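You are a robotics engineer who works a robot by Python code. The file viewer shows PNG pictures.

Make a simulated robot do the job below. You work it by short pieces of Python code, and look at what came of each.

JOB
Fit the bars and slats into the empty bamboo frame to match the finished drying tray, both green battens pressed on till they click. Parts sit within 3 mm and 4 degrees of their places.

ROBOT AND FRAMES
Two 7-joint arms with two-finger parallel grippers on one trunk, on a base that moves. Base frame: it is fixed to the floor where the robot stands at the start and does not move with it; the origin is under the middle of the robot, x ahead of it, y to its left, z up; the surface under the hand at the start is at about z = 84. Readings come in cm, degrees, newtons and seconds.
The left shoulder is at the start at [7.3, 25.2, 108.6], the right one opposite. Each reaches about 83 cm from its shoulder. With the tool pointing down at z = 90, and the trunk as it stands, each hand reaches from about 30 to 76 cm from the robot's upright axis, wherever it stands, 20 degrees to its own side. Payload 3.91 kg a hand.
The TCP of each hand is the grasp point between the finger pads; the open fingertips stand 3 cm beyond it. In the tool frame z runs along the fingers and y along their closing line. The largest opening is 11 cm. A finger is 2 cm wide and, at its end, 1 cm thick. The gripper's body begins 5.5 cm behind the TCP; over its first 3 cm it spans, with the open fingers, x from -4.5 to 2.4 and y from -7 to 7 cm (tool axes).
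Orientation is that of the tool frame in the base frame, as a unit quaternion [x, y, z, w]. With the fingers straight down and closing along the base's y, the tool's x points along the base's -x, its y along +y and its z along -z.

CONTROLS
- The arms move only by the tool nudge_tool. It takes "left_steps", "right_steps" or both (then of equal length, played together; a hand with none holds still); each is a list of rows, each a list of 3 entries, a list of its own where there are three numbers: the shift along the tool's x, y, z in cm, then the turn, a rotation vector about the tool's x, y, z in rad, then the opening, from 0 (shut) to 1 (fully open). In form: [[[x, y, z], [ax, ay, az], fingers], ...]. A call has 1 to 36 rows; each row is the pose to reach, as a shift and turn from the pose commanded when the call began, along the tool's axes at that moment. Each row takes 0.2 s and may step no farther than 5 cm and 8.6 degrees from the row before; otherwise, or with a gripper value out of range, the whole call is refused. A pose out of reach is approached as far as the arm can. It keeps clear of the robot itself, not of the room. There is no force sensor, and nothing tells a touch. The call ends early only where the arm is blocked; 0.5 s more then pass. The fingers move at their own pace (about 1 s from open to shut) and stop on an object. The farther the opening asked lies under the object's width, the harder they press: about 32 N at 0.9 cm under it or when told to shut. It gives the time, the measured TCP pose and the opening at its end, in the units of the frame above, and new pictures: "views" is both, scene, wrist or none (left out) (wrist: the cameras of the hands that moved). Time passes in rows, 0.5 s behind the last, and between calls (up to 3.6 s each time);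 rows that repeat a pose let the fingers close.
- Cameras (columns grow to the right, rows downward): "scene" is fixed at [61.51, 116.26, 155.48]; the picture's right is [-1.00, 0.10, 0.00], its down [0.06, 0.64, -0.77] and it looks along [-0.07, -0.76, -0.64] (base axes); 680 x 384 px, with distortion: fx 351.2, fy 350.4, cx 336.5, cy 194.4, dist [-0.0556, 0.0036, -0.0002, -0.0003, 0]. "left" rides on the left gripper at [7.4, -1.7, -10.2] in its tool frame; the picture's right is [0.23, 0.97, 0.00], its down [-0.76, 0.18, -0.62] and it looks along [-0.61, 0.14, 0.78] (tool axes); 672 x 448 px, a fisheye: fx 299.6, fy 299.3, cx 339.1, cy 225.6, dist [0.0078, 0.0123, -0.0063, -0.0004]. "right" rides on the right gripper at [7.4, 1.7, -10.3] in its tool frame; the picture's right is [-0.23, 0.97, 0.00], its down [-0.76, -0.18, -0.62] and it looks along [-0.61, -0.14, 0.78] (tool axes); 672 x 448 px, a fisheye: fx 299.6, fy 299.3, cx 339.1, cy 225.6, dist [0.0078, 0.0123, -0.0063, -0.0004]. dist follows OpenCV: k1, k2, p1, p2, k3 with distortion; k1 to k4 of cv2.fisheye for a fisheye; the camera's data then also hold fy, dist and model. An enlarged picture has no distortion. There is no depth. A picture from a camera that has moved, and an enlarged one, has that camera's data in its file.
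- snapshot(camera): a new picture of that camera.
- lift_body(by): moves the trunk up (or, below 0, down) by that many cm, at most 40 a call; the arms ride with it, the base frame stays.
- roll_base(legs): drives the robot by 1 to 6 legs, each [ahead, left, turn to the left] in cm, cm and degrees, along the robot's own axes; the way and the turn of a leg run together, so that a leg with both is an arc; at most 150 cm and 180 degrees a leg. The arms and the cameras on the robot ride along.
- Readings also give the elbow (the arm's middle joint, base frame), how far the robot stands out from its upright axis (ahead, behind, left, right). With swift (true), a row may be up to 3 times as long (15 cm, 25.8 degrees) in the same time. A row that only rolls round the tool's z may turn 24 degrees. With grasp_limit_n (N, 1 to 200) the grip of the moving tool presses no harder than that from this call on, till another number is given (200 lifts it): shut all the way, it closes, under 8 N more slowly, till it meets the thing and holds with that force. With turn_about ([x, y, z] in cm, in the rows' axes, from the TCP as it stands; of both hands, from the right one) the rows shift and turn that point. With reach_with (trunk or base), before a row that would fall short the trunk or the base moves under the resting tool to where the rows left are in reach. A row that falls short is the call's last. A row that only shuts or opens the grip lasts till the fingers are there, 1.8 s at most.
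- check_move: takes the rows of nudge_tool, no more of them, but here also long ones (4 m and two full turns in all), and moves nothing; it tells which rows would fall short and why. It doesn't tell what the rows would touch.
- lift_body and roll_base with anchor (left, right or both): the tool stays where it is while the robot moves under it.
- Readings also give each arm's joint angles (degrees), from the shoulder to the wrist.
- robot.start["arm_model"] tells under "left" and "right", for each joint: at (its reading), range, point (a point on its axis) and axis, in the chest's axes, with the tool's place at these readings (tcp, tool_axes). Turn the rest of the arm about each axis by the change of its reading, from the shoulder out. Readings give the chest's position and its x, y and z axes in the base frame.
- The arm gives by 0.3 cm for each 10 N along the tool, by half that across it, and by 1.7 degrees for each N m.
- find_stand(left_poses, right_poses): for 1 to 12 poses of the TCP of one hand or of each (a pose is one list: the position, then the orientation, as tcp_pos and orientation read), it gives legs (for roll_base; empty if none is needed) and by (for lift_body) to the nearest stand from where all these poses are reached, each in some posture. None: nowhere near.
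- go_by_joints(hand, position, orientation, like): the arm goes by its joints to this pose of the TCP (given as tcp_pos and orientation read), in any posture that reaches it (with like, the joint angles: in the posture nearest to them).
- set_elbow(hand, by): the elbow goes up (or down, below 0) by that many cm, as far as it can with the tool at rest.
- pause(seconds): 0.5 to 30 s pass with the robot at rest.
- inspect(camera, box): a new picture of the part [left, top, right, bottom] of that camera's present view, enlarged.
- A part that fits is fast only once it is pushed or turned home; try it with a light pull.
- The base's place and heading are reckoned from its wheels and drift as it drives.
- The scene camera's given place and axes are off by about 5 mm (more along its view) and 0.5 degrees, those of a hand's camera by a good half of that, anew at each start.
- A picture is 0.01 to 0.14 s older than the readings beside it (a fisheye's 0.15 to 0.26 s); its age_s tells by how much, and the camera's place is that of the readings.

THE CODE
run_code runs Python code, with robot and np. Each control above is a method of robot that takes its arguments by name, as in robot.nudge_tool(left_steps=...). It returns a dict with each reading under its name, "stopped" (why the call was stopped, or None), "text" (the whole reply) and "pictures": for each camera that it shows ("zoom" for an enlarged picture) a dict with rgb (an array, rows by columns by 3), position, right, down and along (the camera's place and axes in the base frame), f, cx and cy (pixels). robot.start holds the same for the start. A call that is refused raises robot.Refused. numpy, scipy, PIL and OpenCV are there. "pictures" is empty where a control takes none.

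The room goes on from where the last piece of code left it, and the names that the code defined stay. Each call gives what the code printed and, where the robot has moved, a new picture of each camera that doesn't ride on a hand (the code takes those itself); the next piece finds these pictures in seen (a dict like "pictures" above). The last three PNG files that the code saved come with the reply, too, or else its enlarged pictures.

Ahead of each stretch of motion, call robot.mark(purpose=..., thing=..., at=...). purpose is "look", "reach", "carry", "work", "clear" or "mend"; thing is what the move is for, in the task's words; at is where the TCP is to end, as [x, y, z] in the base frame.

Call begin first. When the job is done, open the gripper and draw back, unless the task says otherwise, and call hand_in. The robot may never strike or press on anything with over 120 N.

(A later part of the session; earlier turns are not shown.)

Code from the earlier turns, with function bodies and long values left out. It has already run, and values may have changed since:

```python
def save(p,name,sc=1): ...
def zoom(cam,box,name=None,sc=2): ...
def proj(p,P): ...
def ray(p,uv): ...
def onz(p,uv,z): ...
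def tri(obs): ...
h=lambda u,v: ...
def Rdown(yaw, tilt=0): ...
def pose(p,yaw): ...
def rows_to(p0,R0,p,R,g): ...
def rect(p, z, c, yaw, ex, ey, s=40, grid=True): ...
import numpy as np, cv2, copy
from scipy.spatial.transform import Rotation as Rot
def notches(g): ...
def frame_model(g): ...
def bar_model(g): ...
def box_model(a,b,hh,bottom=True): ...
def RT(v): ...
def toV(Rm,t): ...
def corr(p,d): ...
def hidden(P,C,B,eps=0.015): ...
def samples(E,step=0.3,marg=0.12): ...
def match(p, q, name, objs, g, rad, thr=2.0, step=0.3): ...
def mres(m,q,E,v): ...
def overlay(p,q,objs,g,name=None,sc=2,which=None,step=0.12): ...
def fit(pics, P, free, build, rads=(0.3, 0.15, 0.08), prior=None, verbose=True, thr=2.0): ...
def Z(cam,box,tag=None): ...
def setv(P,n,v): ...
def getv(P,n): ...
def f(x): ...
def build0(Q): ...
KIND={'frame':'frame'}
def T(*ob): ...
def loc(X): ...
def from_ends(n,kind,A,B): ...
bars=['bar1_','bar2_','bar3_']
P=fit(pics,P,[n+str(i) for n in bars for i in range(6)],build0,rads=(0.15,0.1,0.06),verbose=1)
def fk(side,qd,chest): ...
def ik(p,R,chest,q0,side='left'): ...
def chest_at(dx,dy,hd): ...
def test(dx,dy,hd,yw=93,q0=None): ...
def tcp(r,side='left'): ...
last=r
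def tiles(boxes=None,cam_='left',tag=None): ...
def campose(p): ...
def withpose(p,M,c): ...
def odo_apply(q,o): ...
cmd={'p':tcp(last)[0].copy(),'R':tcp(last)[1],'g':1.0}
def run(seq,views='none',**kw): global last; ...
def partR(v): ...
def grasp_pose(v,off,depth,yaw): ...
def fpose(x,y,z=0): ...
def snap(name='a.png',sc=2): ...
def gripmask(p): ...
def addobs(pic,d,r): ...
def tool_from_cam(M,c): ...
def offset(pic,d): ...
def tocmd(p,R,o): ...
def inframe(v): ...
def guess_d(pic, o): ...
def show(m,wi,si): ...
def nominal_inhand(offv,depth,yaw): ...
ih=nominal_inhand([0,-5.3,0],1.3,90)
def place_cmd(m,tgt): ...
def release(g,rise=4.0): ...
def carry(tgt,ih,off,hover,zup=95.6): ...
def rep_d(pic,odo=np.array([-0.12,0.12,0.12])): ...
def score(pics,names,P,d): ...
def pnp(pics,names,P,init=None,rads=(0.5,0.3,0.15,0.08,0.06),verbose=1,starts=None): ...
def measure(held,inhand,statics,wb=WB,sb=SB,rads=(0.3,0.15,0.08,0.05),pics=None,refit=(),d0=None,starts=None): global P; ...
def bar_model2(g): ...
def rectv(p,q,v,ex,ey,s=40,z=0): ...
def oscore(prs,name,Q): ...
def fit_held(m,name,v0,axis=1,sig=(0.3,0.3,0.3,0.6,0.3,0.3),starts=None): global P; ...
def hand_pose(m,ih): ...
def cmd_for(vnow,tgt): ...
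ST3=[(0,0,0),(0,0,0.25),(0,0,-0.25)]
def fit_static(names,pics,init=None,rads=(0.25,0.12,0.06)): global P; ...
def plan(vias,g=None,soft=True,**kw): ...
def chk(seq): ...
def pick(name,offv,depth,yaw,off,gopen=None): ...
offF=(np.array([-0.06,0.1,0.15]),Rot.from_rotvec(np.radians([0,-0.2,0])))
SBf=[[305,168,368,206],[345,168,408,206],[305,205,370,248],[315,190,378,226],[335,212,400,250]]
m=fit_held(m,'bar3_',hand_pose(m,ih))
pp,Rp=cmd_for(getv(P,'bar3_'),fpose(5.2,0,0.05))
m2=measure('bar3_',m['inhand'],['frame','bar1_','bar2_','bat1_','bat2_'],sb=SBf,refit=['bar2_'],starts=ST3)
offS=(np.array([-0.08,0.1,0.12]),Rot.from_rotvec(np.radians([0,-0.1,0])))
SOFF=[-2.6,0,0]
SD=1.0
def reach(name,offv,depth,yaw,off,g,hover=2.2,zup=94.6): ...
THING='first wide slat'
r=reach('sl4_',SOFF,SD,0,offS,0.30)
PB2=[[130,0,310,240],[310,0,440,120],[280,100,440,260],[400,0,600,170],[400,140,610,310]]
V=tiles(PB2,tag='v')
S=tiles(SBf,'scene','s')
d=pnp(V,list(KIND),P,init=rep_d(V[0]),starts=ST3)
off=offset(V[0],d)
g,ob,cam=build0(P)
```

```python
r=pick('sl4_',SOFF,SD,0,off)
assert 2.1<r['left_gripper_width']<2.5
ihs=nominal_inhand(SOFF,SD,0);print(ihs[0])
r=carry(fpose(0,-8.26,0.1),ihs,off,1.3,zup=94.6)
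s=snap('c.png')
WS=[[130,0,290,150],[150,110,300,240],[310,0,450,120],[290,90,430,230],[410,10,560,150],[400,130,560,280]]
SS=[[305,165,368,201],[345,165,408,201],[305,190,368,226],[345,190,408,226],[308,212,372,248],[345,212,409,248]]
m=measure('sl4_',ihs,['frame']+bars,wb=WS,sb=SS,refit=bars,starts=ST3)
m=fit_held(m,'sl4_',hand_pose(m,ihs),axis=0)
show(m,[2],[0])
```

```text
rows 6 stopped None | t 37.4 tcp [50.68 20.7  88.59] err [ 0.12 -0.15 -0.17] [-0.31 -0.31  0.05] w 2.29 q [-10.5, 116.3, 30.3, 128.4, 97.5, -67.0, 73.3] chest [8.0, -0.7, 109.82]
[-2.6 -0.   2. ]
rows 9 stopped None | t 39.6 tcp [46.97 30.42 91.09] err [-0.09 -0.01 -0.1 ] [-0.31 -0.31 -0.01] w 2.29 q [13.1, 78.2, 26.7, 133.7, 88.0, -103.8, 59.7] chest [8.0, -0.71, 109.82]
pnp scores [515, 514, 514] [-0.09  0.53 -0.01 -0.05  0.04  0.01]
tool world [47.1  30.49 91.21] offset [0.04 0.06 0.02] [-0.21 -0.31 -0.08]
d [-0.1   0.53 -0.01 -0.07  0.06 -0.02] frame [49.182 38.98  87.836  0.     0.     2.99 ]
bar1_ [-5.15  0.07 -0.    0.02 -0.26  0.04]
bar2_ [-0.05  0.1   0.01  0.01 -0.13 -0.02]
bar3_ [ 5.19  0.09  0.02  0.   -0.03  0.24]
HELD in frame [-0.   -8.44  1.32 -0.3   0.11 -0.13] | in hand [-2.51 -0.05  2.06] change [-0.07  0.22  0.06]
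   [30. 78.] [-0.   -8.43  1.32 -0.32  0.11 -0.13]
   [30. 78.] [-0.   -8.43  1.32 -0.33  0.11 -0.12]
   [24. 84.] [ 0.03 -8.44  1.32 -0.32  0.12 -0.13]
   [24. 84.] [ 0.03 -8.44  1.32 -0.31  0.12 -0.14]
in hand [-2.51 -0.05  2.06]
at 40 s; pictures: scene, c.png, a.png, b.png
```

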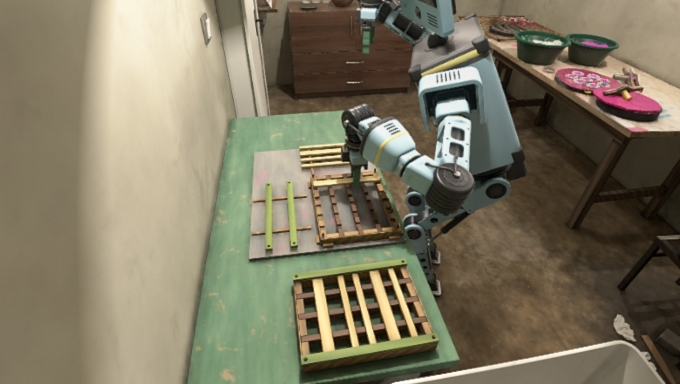

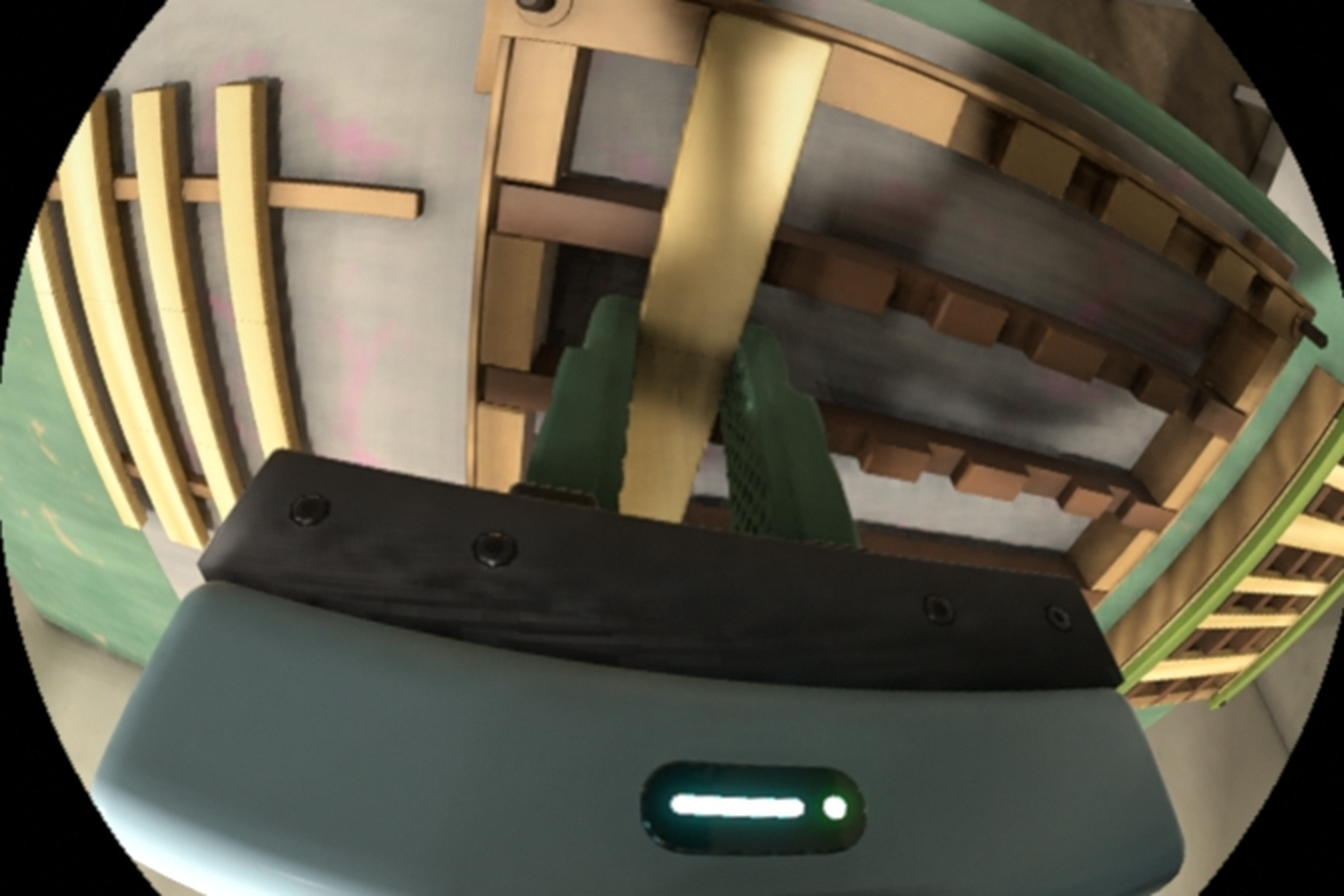

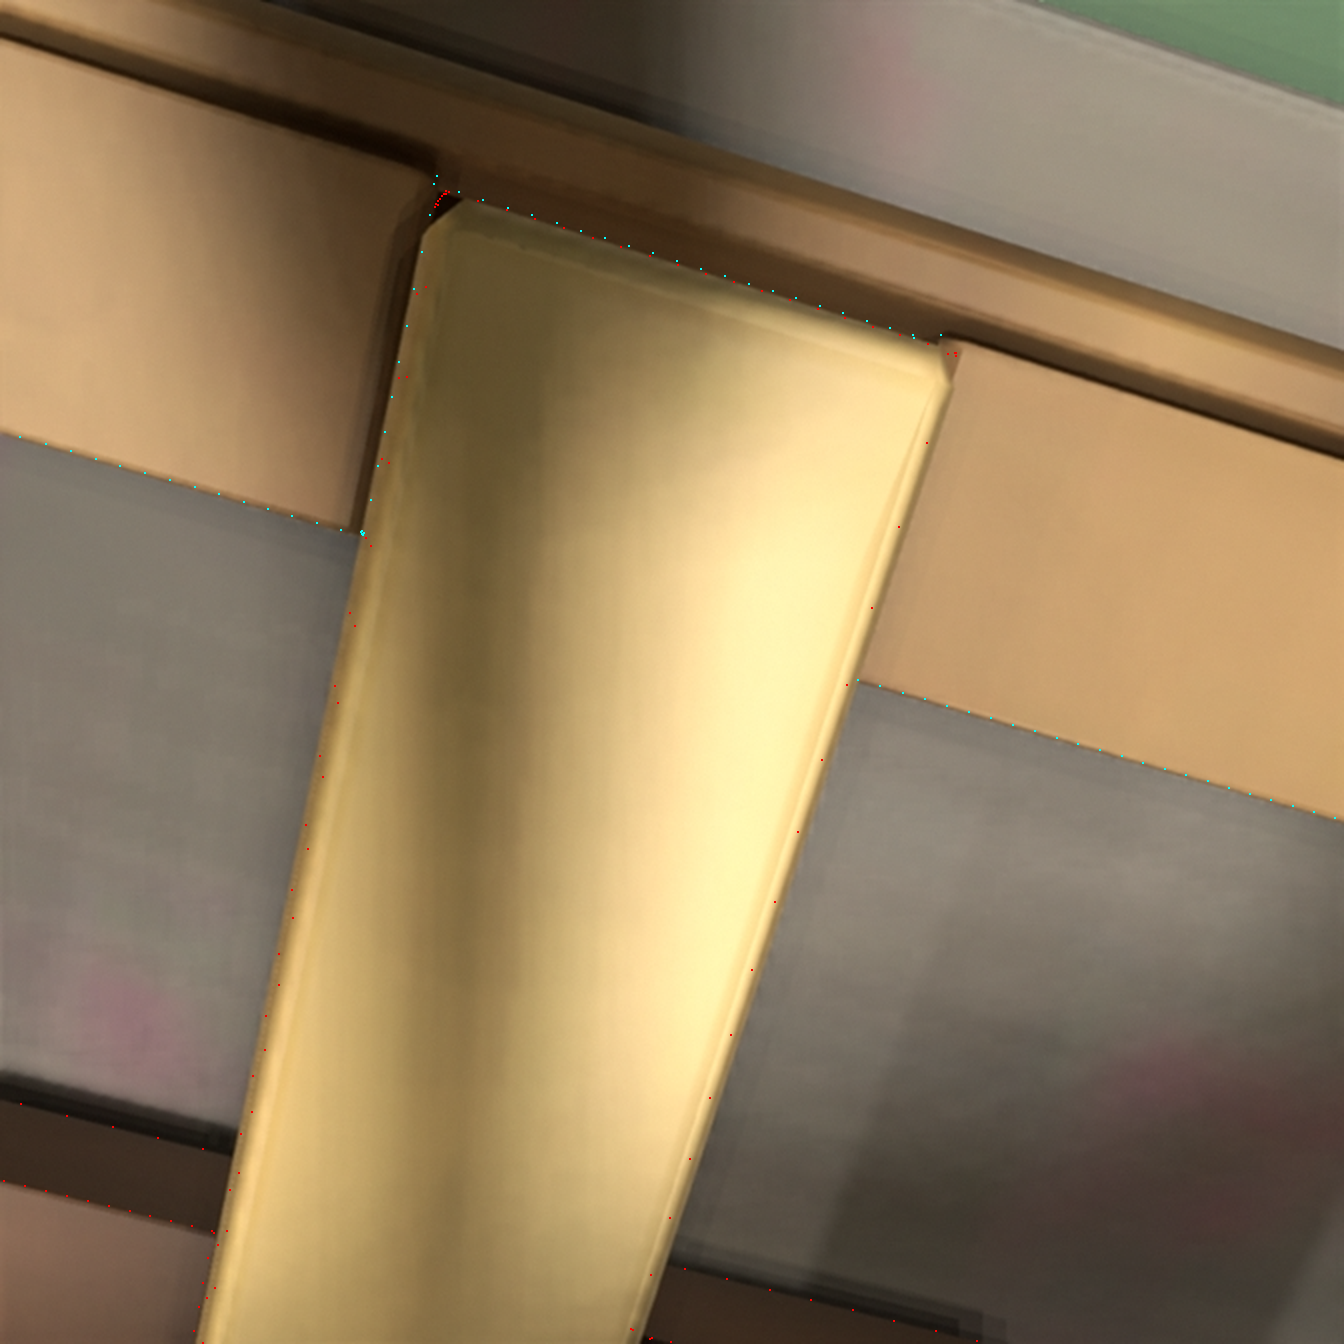

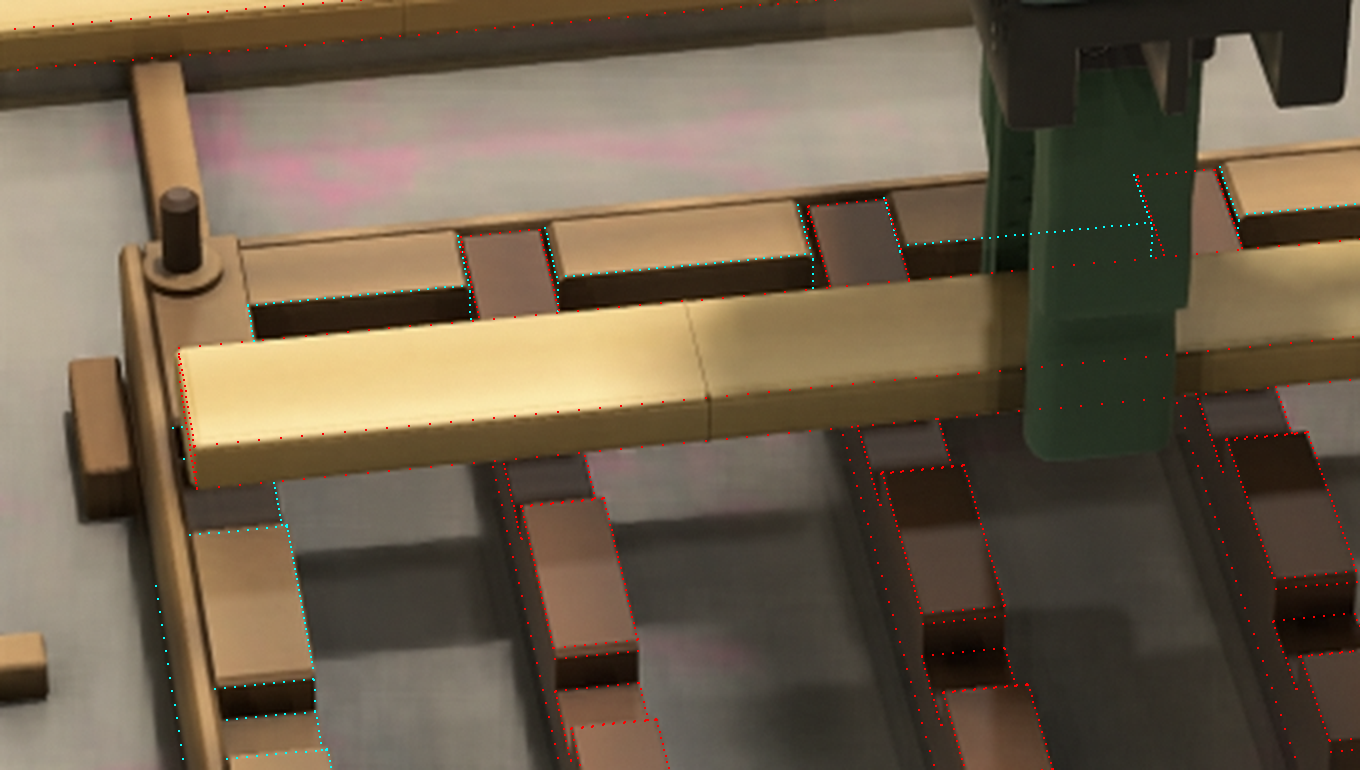

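```python
def insert(name,tgt,zs):
    pp,Rp=cmd_for(getv(P,name),tgt)
    print('delta',(pp-cmd['p']).round(2),np.degrees((Rp*cmd['R'].inv()).as_rotvec()).round(2))
    top=cmd['p'][2]-pp[2]
    return run([(pp+[0,0,z*top],Rp,0.) for z in zs])
ZS=(0.92,0.8,0.58,0.3,0.08,0.0)
r=insert('sl4_',fpose(-0.015,-8.26,0.13),ZS)
m2=measure('sl4_',m['inhand'],['frame']+bars,wb=WS,sb=SS,refit=bars,starts=ST3)
show(m2,[2],[0,1])
```

```text
delta [-0.02  0.16 -1.2 ] [ 0.33 -0.1   0.13]
rows 6 stopped None | t 41.0 tcp [47.04 30.53 89.89] err [ 0.   -0.06 -0.11] [-0.07 -0.09 -0.14] w 2.29 q [12.0, 77.3, 25.8, 134.0, 85.7, -103.2, 59.3] chest [8.0, -0.7, 109.82]
pnp scores [447, 447, 447] [-0.05  0.59 -0.07 -0.02 -0.04  0.02]
tool world [47.03 30.62 90.13] offset [-0.01  0.03  0.14] [-0.03 -0.17 -0.27]
d [-0.04  0.59 -0.07 -0.01 -0.05  0.02] frame [49.181 38.98  87.836  0.     0.     2.99 ]
bar1_ [-5.15  0.07 -0.    0.03 -0.27  0.04]
bar2_ [-0.05  0.1   0.    0.   -0.13 -0.01]
bar3_ [ 5.19  0.08  0.01 -0.01 -0.04  0.25]
HELD in frame [-0.07 -8.23  0.18  0.36 -0.06 -0.02] | in hand [-2.51  0.01  2.13] change [-0.17 -0.19 -0.17]
at 41 s; pictures: scene, a.png, b.png, c.png
```

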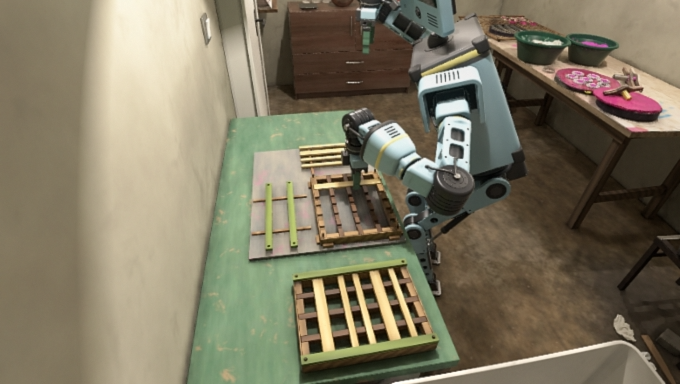

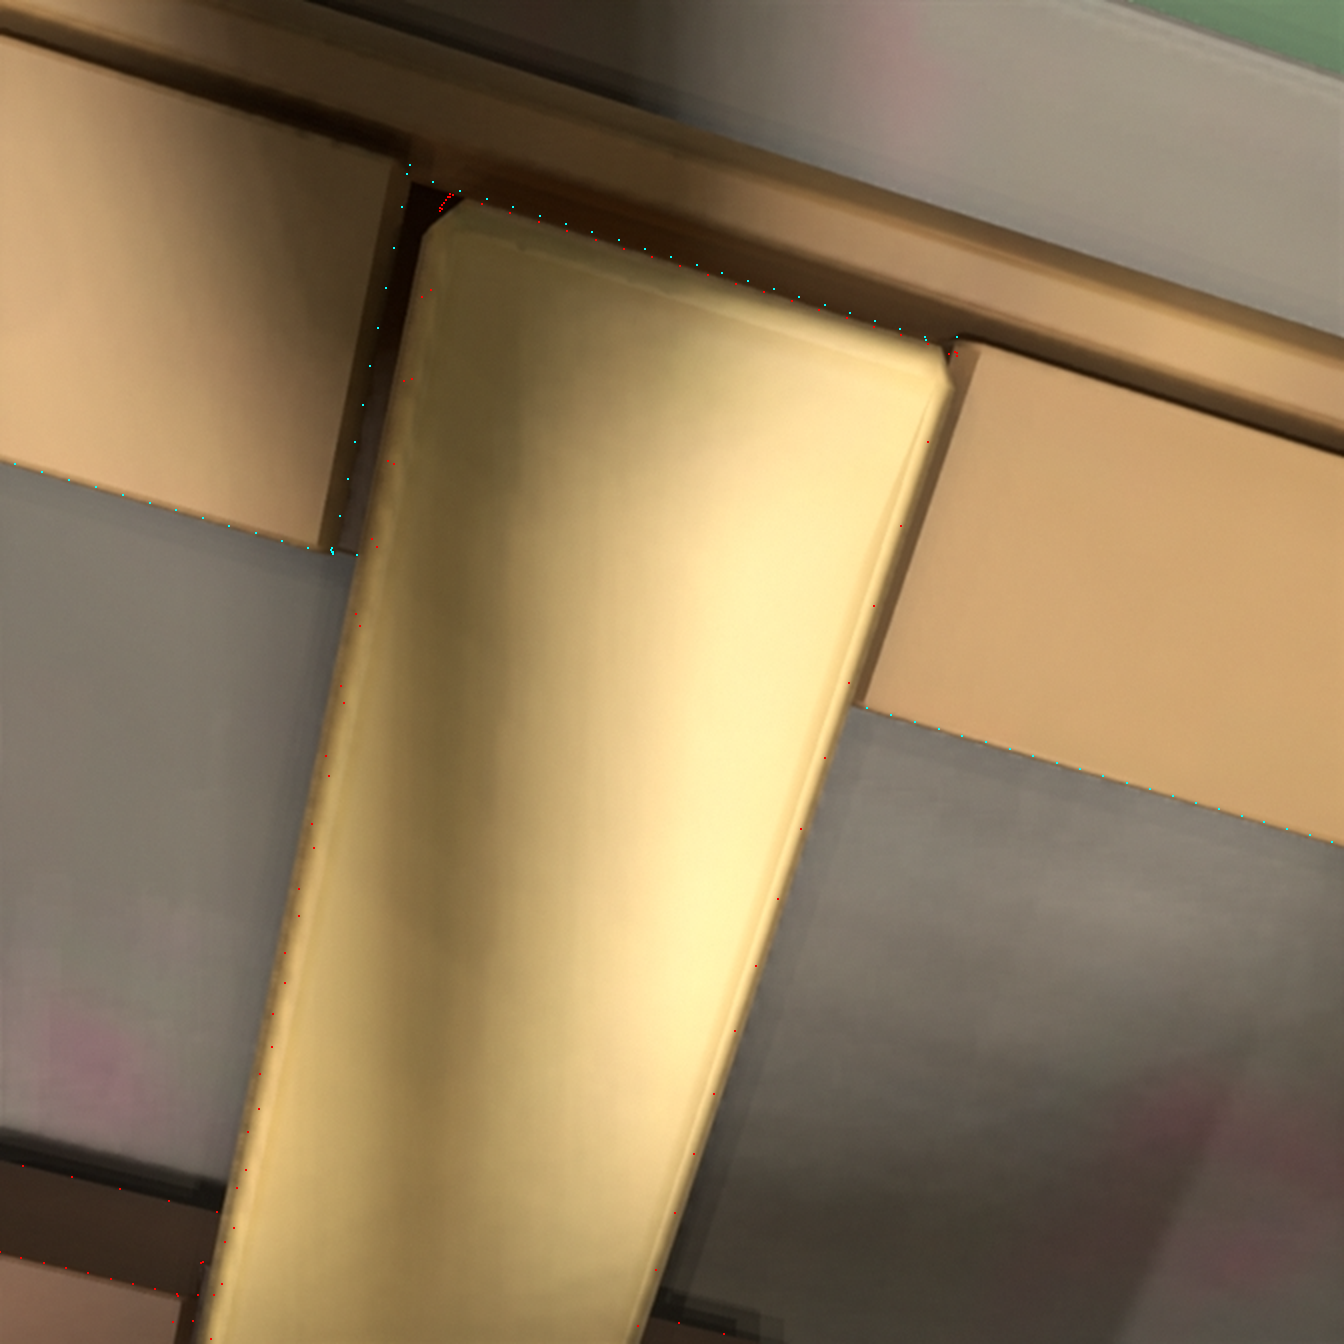

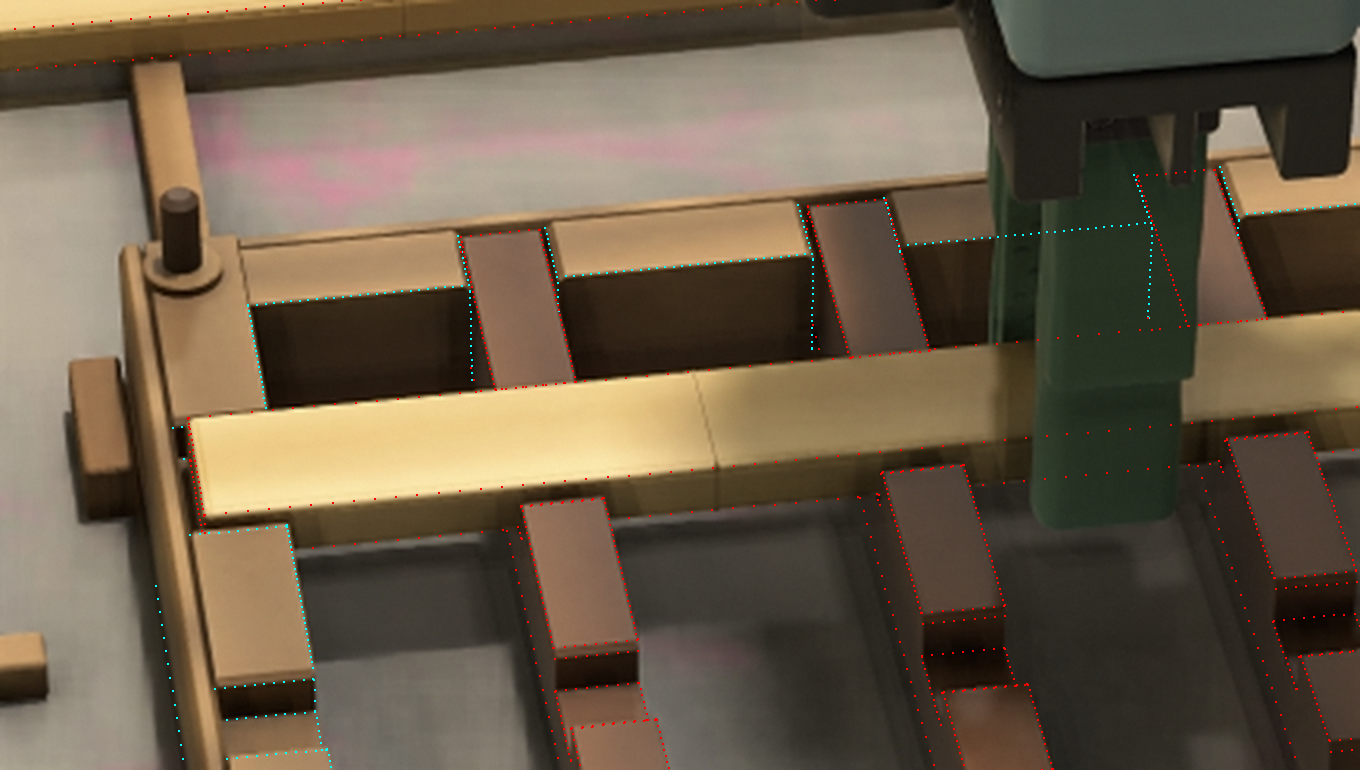

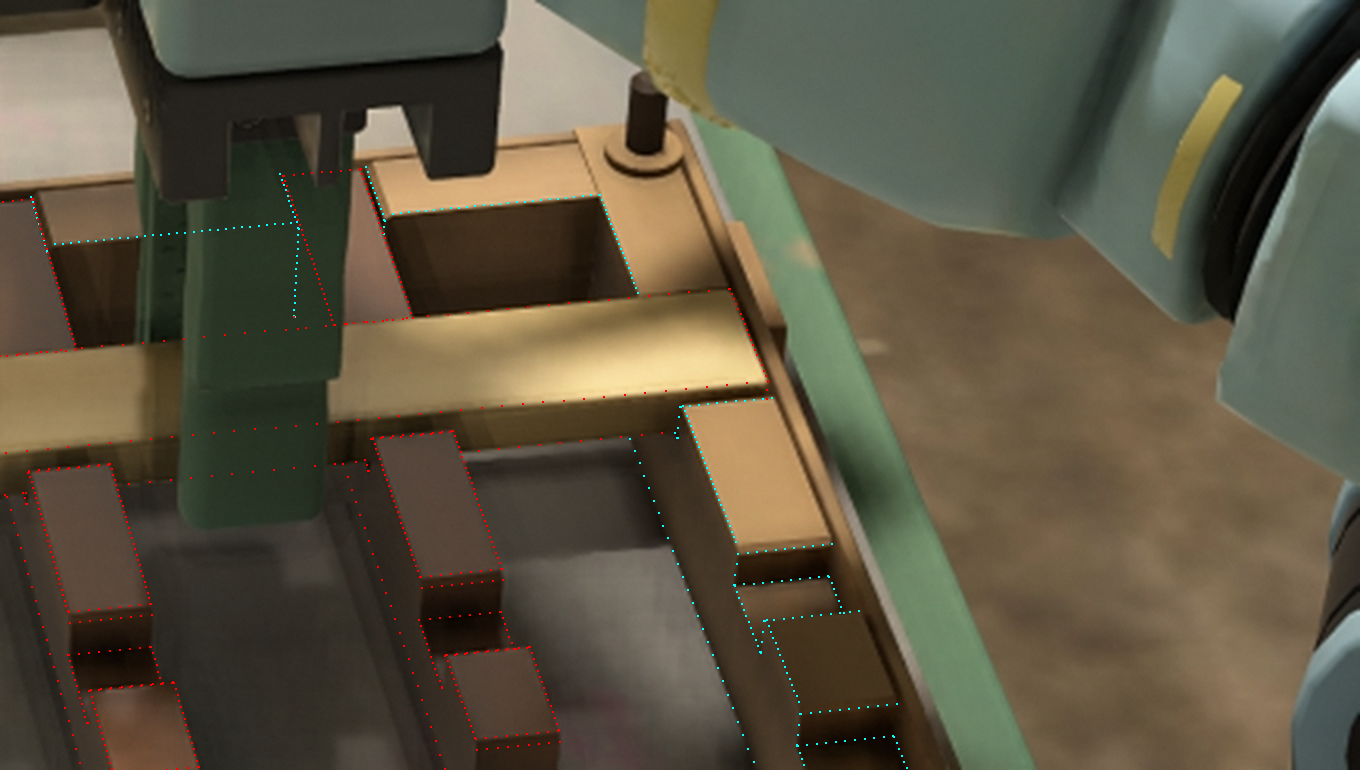

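```python
placed=[]
def fetch_slat(name,y,prev,prev_y,offp):
    global off,m,V
    W=KIND[name]=='W'
    r=reach(name,SOFF,SD,0,offS,0.30 if W else 0.21,hover=2.0)
    V=tiles(PB2,tag='v');S=tiles(SS,'scene','s')
    fit_static([prev],S,{prev:fpose(-0.03,prev_y,0.1)})
    d=pnp(V,list(KIND),P,init=rep_d(V[0]),starts=ST3);addobs(V[0],d,last);off=offset(V[0],d)
    assert np.abs(off[0]-offS[0]).max()<0.3 and np.degrees(off[1].magnitude())<0.8
    r=pick(name,SOFF,SD,0,off)
    assert abs(r['left_gripper_width']-(2.29 if W else 1.3))<0.15
    r=carry(fpose(0,y,0.1),(np.array([-2.55,0,2.06]),ihs[1]),offp,1.3,zup=94.6)
    m=measure(name,ihs,['frame']+bars+placed,wb=WS,sb=SS,refit=bars,starts=ST3)
    m=fit_held(m,name,hand_pose(m,ihs),axis=0)
release(0.29);placed.append('sl4_')
offP=(np.array([0.0,0.06,0.08]),Rot.from_rotvec(np.radians([-0.1,-0.2,-0.1])))
THING='first narrow slat'
fetch_slat('sl3_',-2.76,'sl4_',-8.25,offP)
show(m,[2],[2])
```

```text
rows 1 stopped None | t 41.6 tcp [46.93 30.6  89.87] err [-0.11  0.01 -0.13] [-0.07 -0.09 -0.14] w 3.18 q [11.9, 76.9, 26.1, 133.9, 85.6, -103.5, 59.1] chest [8.0, -0.7, 109.82]
rows 9 stopped None | t 44.0 tcp [50.64 16.98 90.57] err [ 0.07  0.04 -0.12] [-0.12  0.13  0.29] w 2.29 q [-10.9, 125.6, 33.1, 127.2, 103.9, -63.8, 76.9] chest [8.0, -0.71, 109.8]
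elbow [40.28, 43.06, 122.72]
sl4_ [-0.07 -8.28  0.13  0.04 -0.03 -0.02]
pnp scores [596, 595, 287] [ 0.02  0.38  0.04 -0.05  0.05  0.05]
tool world [50.61 16.99 90.75] offset [0.05 0.05 0.06] [-0.09  0.11  0.11]
rows 5 stopped None | t 45.6 tcp [50.52 16.86 88.7 ] err [ 0.08 -0.13 -0.06] [-0.08 -0.35  0.29] w 1.3 q [-13.3, 126.2, 31.9, 127.9, 100.3, -60.9, 79.0] chest [8.0, -0.7, 109.8]
rows 11 stopped None | t 48.2 tcp [46.8  35.88 91.08] err [ 0.02 -0.15 -0.14] [ 0.02 -0.31 -0.23] w 1.3 q [-4.9, 71.5, 48.7, 130.6, 85.6, -108.4, 48.1] chest [8.04, -0.65, 109.68]
pnp scores [666, 665, 665] [0.07 0.47 0.03 0.09 0.04 0.03]
tool world [46.81 36.06 91.19] offset [ 0.03  0.03 -0.03] [ 0.04 -0.22 -0.1 ]
d [0.07 0.46 0.03 0.08 0.04 0.02] frame [49.183 38.98  87.836  0.     0.     2.995]
bar1_ [-5.15  0.07 -0.01  0.01 -0.24  0.05]
bar2_ [-0.05  0.1   0.01  0.01 -0.12 -0.02]
bar3_ [ 5.19  0.09  0.02 -0.01 -0.05  0.25]
HELD in frame [ 0.1  -2.76  1.41  0.34  0.27  0.11] | in hand [-2.63  0.03  1.94] change [-0.2   0.3  -0.11]
   [ 26. 135.] [ 0.09 -2.83  1.35  0.22  0.38 -0.01]
   [ 19. 137.] [ 0.11 -2.76  1.41  0.26  0.29  0.09]
   [ 19. 137.] [ 0.11 -2.76  1.41  0.27  0.3   0.08]
   [ 19. 137.] [ 0.11 -2.76  1.41  0.26  0.3   0.09]
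in hand [-2.61 -0.04  2.  ]
at 48 s; pictures: scene, a.png, b.png
```

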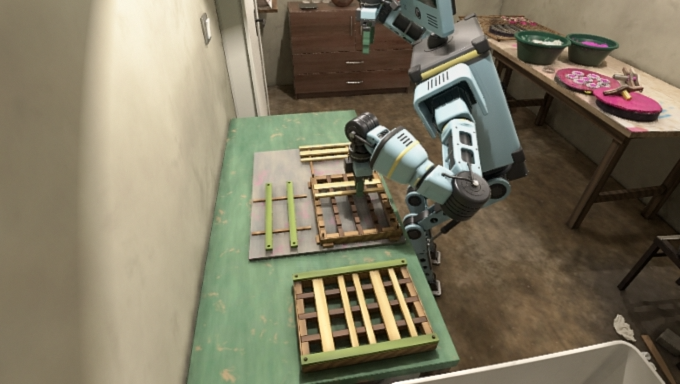

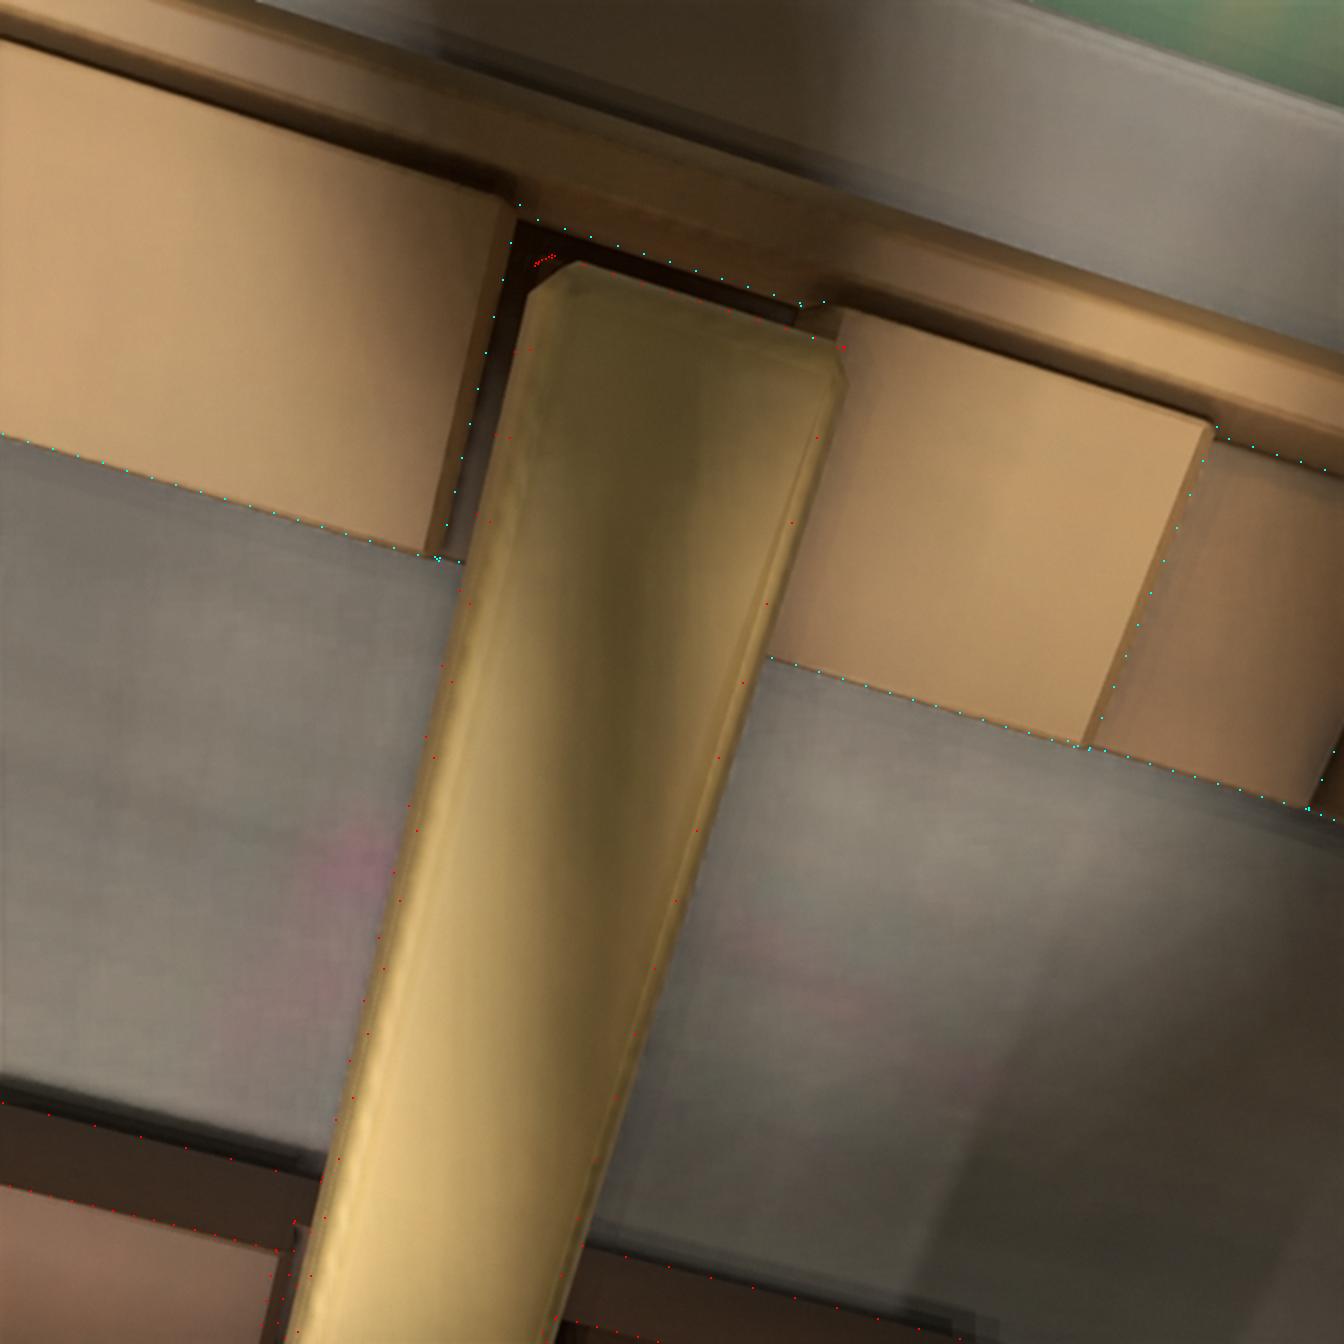

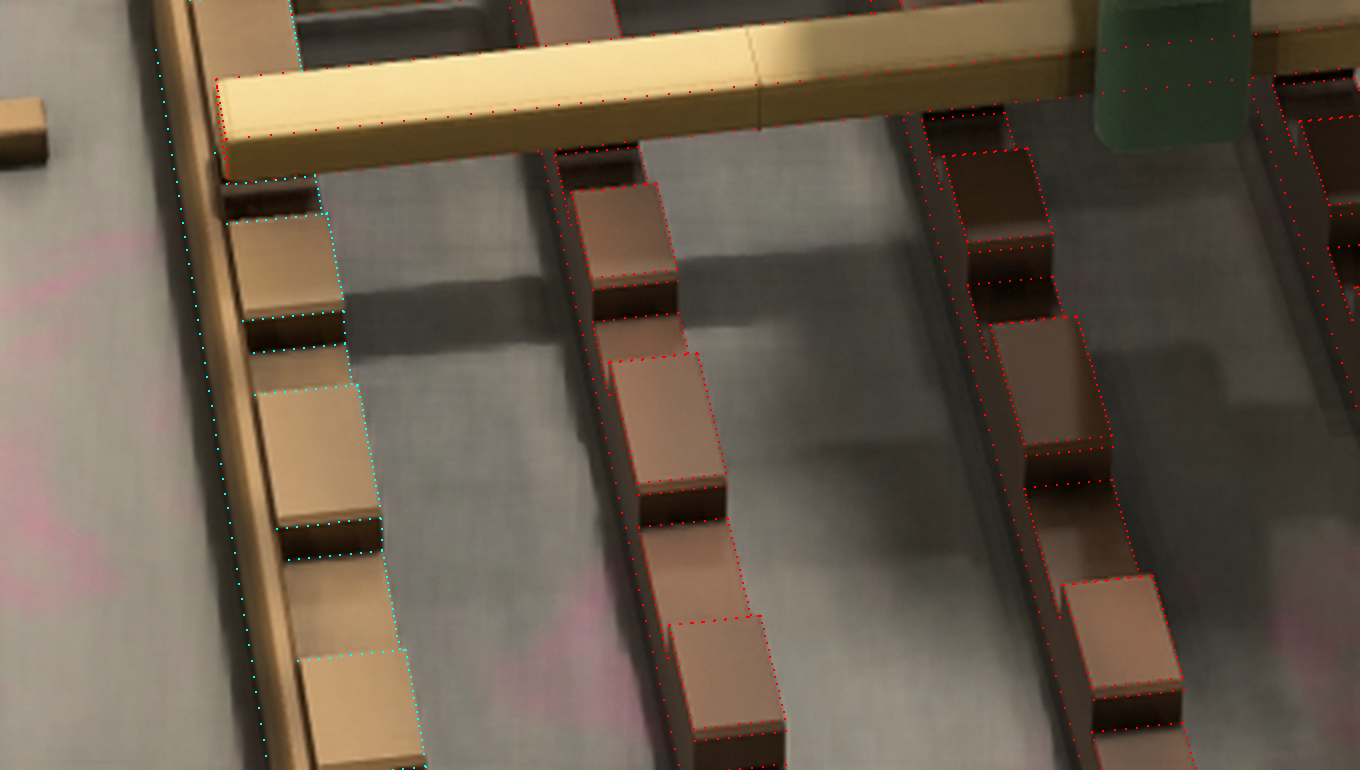

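```python
print(last['left_elbow'])
P['sN']=0.695;P['sW']=1.19;P['sl']=10.46
m=fit_held(m,'sl3_',hand_pose(m,ihs),axis=0)
v=inframe(getv(P,'sl3_'));assert abs(v[1]+2.795)<0.04
r=insert('sl3_',fpose(0.0,-2.77,0.15),ZS)
m2=measure('sl3_',m['inhand'],['frame']+bars+placed,wb=WS,sb=SS,refit=bars,starts=ST3)
show(m2,[2],[2])
```

```text
[23.98, 54.42, 100.45]
   [ 30. 104.] [ 0.1  -2.8   1.41  0.4   0.41  0.04]
   [ 30. 105.] [ 0.1  -2.8   1.41  0.38  0.41  0.05]
   [ 30. 105.] [ 0.1  -2.8   1.41  0.38  0.41  0.05]
   [ 30. 105.] [ 0.1  -2.8   1.41  0.38  0.42  0.05]
in hand [-2.62 -0.01  1.95]
delta [-0.11  0.04 -1.28] [-0.37 -0.43 -0.04]
rows 6 stopped None | t 49.8 tcp [46.77 36.11 89.86] err [ 0.1   0.04 -0.08] [-0.06 -0.24 -0.07] w 1.3 q [-10.3, 71.1, 51.0, 130.9, 84.5, -104.8, 47.3] chest [8.05, -0.64, 109.68]
pnp scores [563, 563, 563] [-0.05  0.46  0.05  0.04  0.05 -0.01]
tool world [46.7  36.12 90.01] offset [0.04 0.05 0.07] [-0.12 -0.19 -0.04]
d [-0.06  0.46  0.05  0.06  0.05 -0.01] frame [49.182 38.976 87.836  0.     0.     2.995]
bar1_ [-5.15  0.07 -0.   -0.02 -0.22  0.04]
bar2_ [-0.05  0.1   0.01 -0.01 -0.12 -0.02]
bar3_ [ 5.19  0.08  0.01 -0.02 -0.06  0.25]
HELD in frame [ 0.01 -2.73  0.18  0.42  0.06 -0.04] | in hand [-2.62  0.01  2.01] change [-0.57  0.02  0.1 ]
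at 50 s; pictures: scene, a.png, b.png
```

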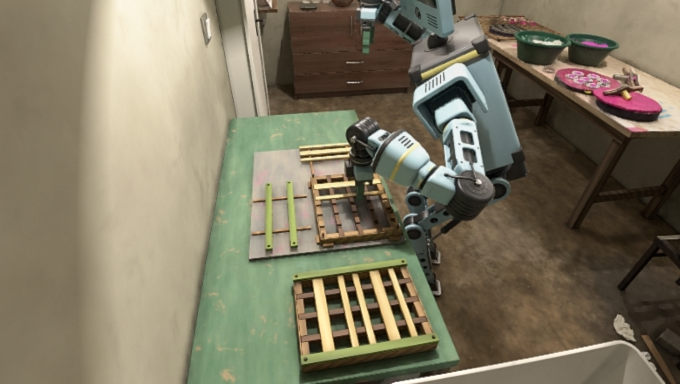

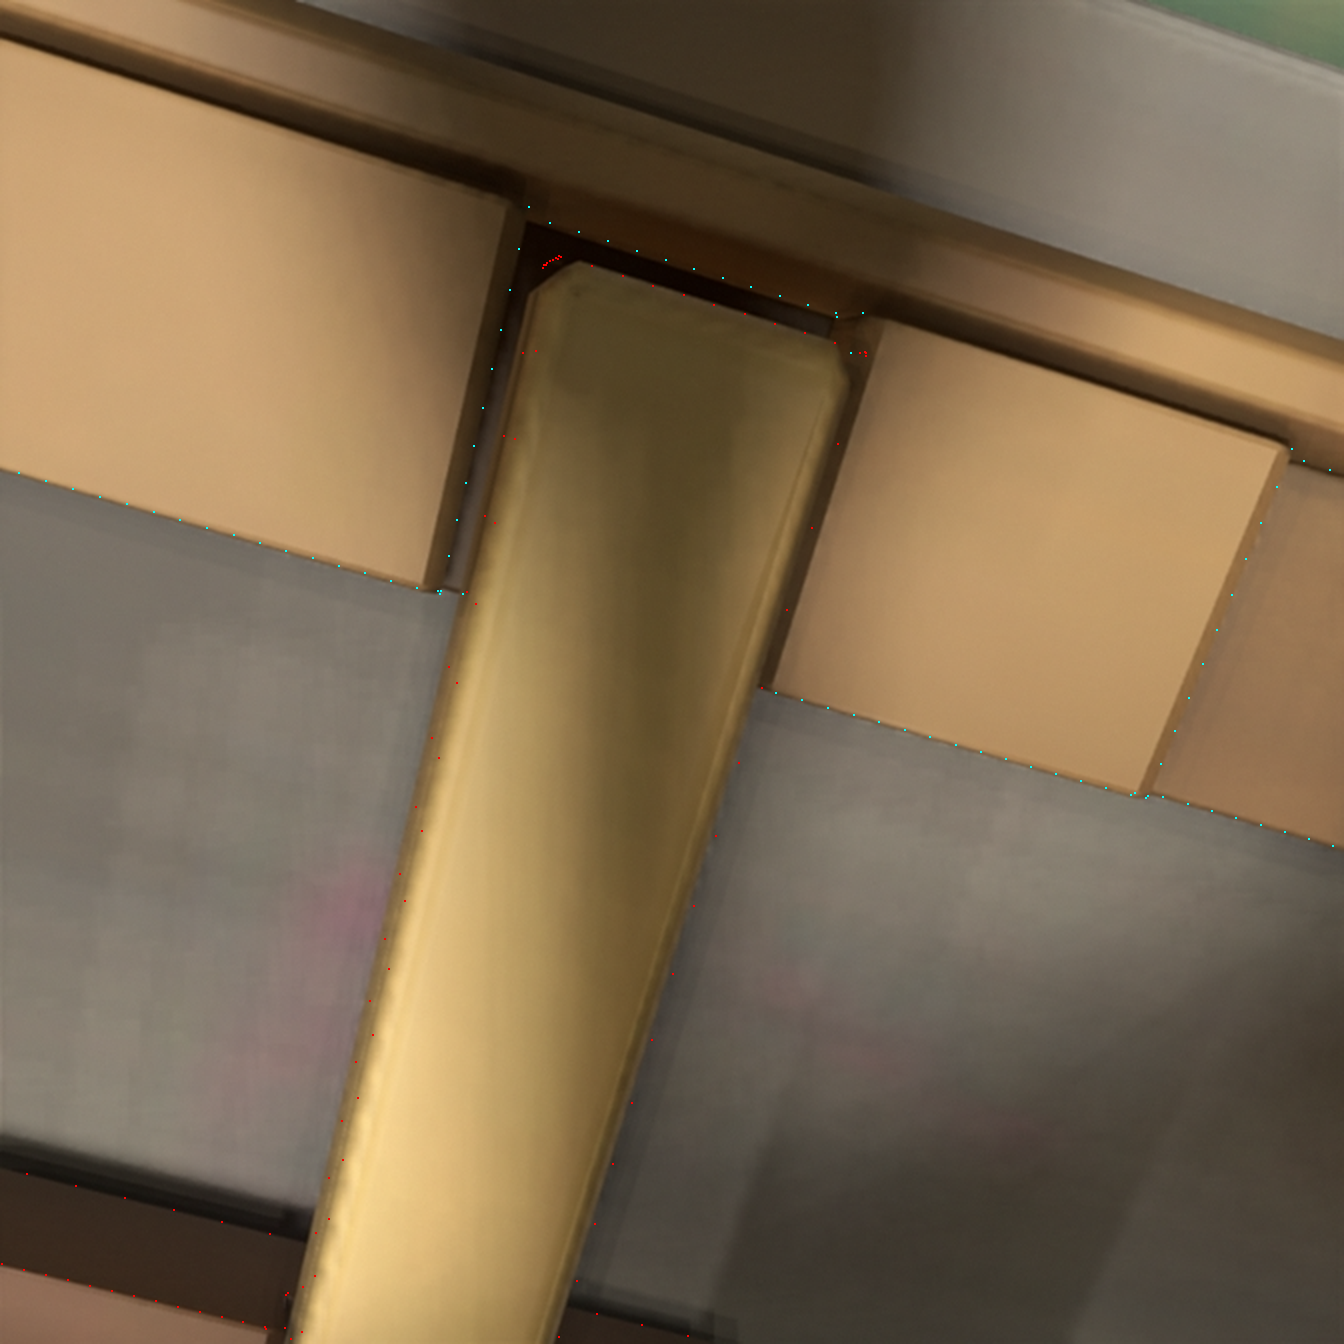

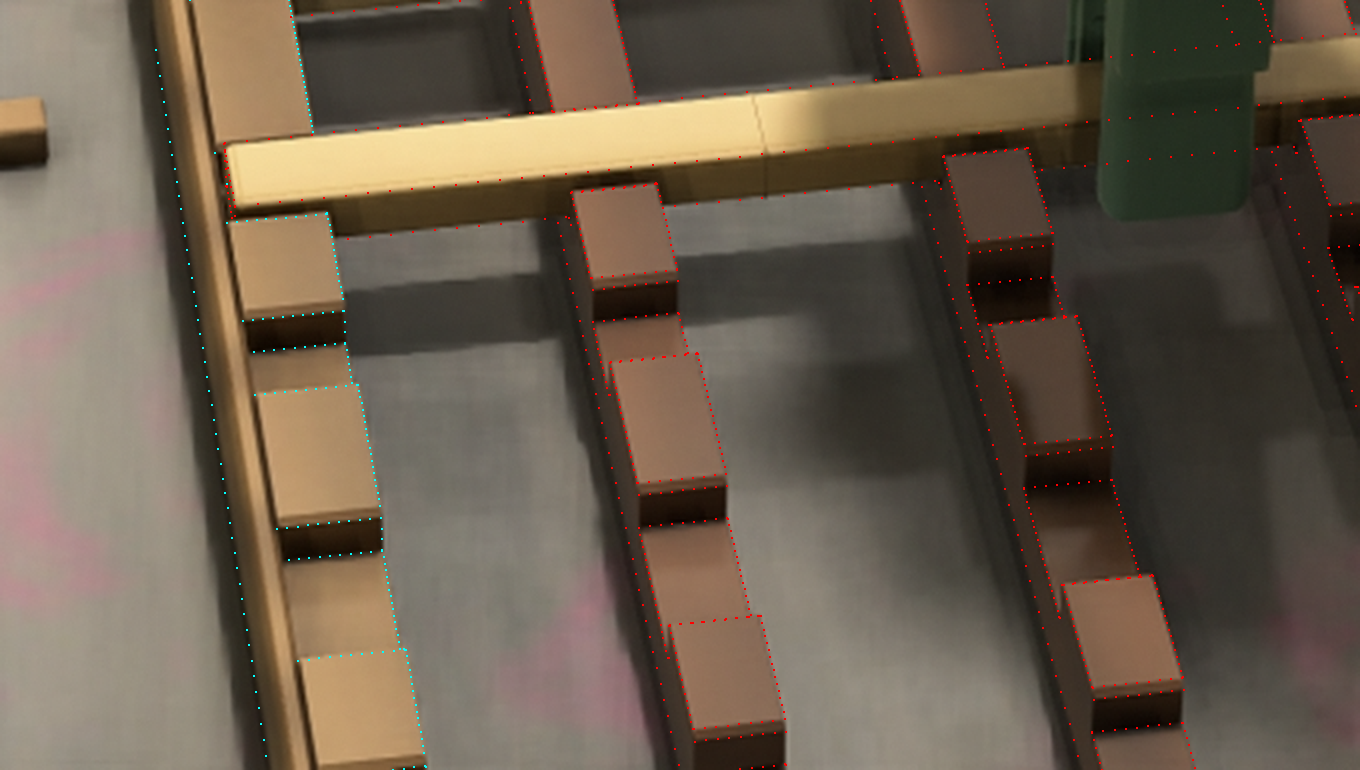

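```python
P['sN']=0.68;P['sW']=1.18
def carry(tgt,ih,off,hover,zup=95.6):
    pp,Rp=place_cmd(dict(inhand=ih,off=off),tgt)
    robot.mark(purpose='carry',thing=THING,at=list(map(float,pp)))
    up=cmd['p'].copy();up[2]=zup;q=pp.copy();q[2]=max(zup,pp[2]+hover+1.5)
    seq=plan([(up,cmd['R']),(q,Rp),(pp+[0,0,hover],Rp)],vmax=3.5,rad=2.5)
    assert chk(seq+[(pp,Rp,0.)])
    r=run(seq);print('elbow',r['left_elbow']);return r
release(0.2);placed.append('sl3_')
offP=(np.array([0.03,0.05,0.05]),Rot.from_rotvec(np.radians([-0.05,-0.2,-0.08])))
THING='second narrow slat'
fetch_slat('sl2_',0.83,'sl3_',-2.76,offP)
show(m,[2],[2])
```

```text
rows 1 stopped None | t 50.8 tcp [46.77 36.11 89.86] err [ 0.1   0.04 -0.08] [-0.17 -0.24 -0.07] w 2.17 q [-10.3, 71.1, 51.0, 130.9, 84.5, -104.8, 47.3] chest [8.04, -0.64, 109.68]
rows 11 stopped None | t 53.3 tcp [50.69 13.15 90.64] err [-0.06 -0.1  -0.05] [-0.11 -0.33  0.28] w 2.17 q [-24.0, 126.2, 49.8, 125.7, 100.6, -70.2, 83.7] chest [8.04, -0.66, 109.71]
elbow [42.98, 41.38, 119.53]
sl3_ [-0.   -2.87  0.04  0.85 -0.05 -0.02]
pnp scores [431, 262, 259] [ 0.1   0.52 -0.03 -0.06 -0.05  0.06]
tool world [50.61 13.3  90.79] offset [-0.15  0.05  0.1 ] [ 0.05 -0.32  0.04]
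rows 5 stopped None | t 55.3 tcp [50.79 13.4  88.71] err [-0.03  0.1  -0.  ] [ 0.05 -0.09  0.32] w 1.27 q [-26.2, 126.7, 48.4, 125.1, 98.7, -68.0, 83.8] chest [8.04, -0.64, 109.71]
rows 13 stopped None | t 58.1 tcp [46.55 39.66 91.2 ] err [-0.01  0.04 -0.05] [-0.06  0.03 -0.1 ] w 1.27 q [-19.4, 69.7, 62.3, 127.2, 86.0, -106.2, 40.5] chest [8.04, -0.68, 109.7]
elbow [21.39, 55.32, 101.93]
pnp scores [635, 634, 634] [-0.06  0.59 -0.2   0.06  0.01 -0.03]
tool world [46.58 39.71 91.45] offset [0.02 0.09 0.21] [-0.08  0.17 -0.01]
d [-0.05  0.58 -0.2   0.05 -0.01 -0.02] frame [49.178 38.977 87.836  0.     0.     2.976]
bar1_ [-5.14  0.08 -0.01  0.04 -0.19  0.05]
bar2_ [-0.04  0.1   0.01 -0.01 -0.12 -0.  ]
bar3_ [ 5.2   0.09  0.02 -0.01 -0.07  0.27]
HELD in frame [0.04 0.91 1.38 0.52 0.05 0.05] | in hand [-2.61  0.03  2.22] change [-0.53 -0.32  0.04]
   [23. 87.] [0.04 0.91 1.38 0.32 0.04 0.07]
   [23. 87.] [0.04 0.91 1.38 0.32 0.04 0.07]
   [27. 76.] [-0.06  0.9   1.37  0.3   0.12  0.  ]
   [24. 76.] [-0.02  0.9   1.38  0.21  0.17  0.02]
in hand [-2.61  0.04  2.22]
at 58 s; pictures: scene, a.png, b.png
```

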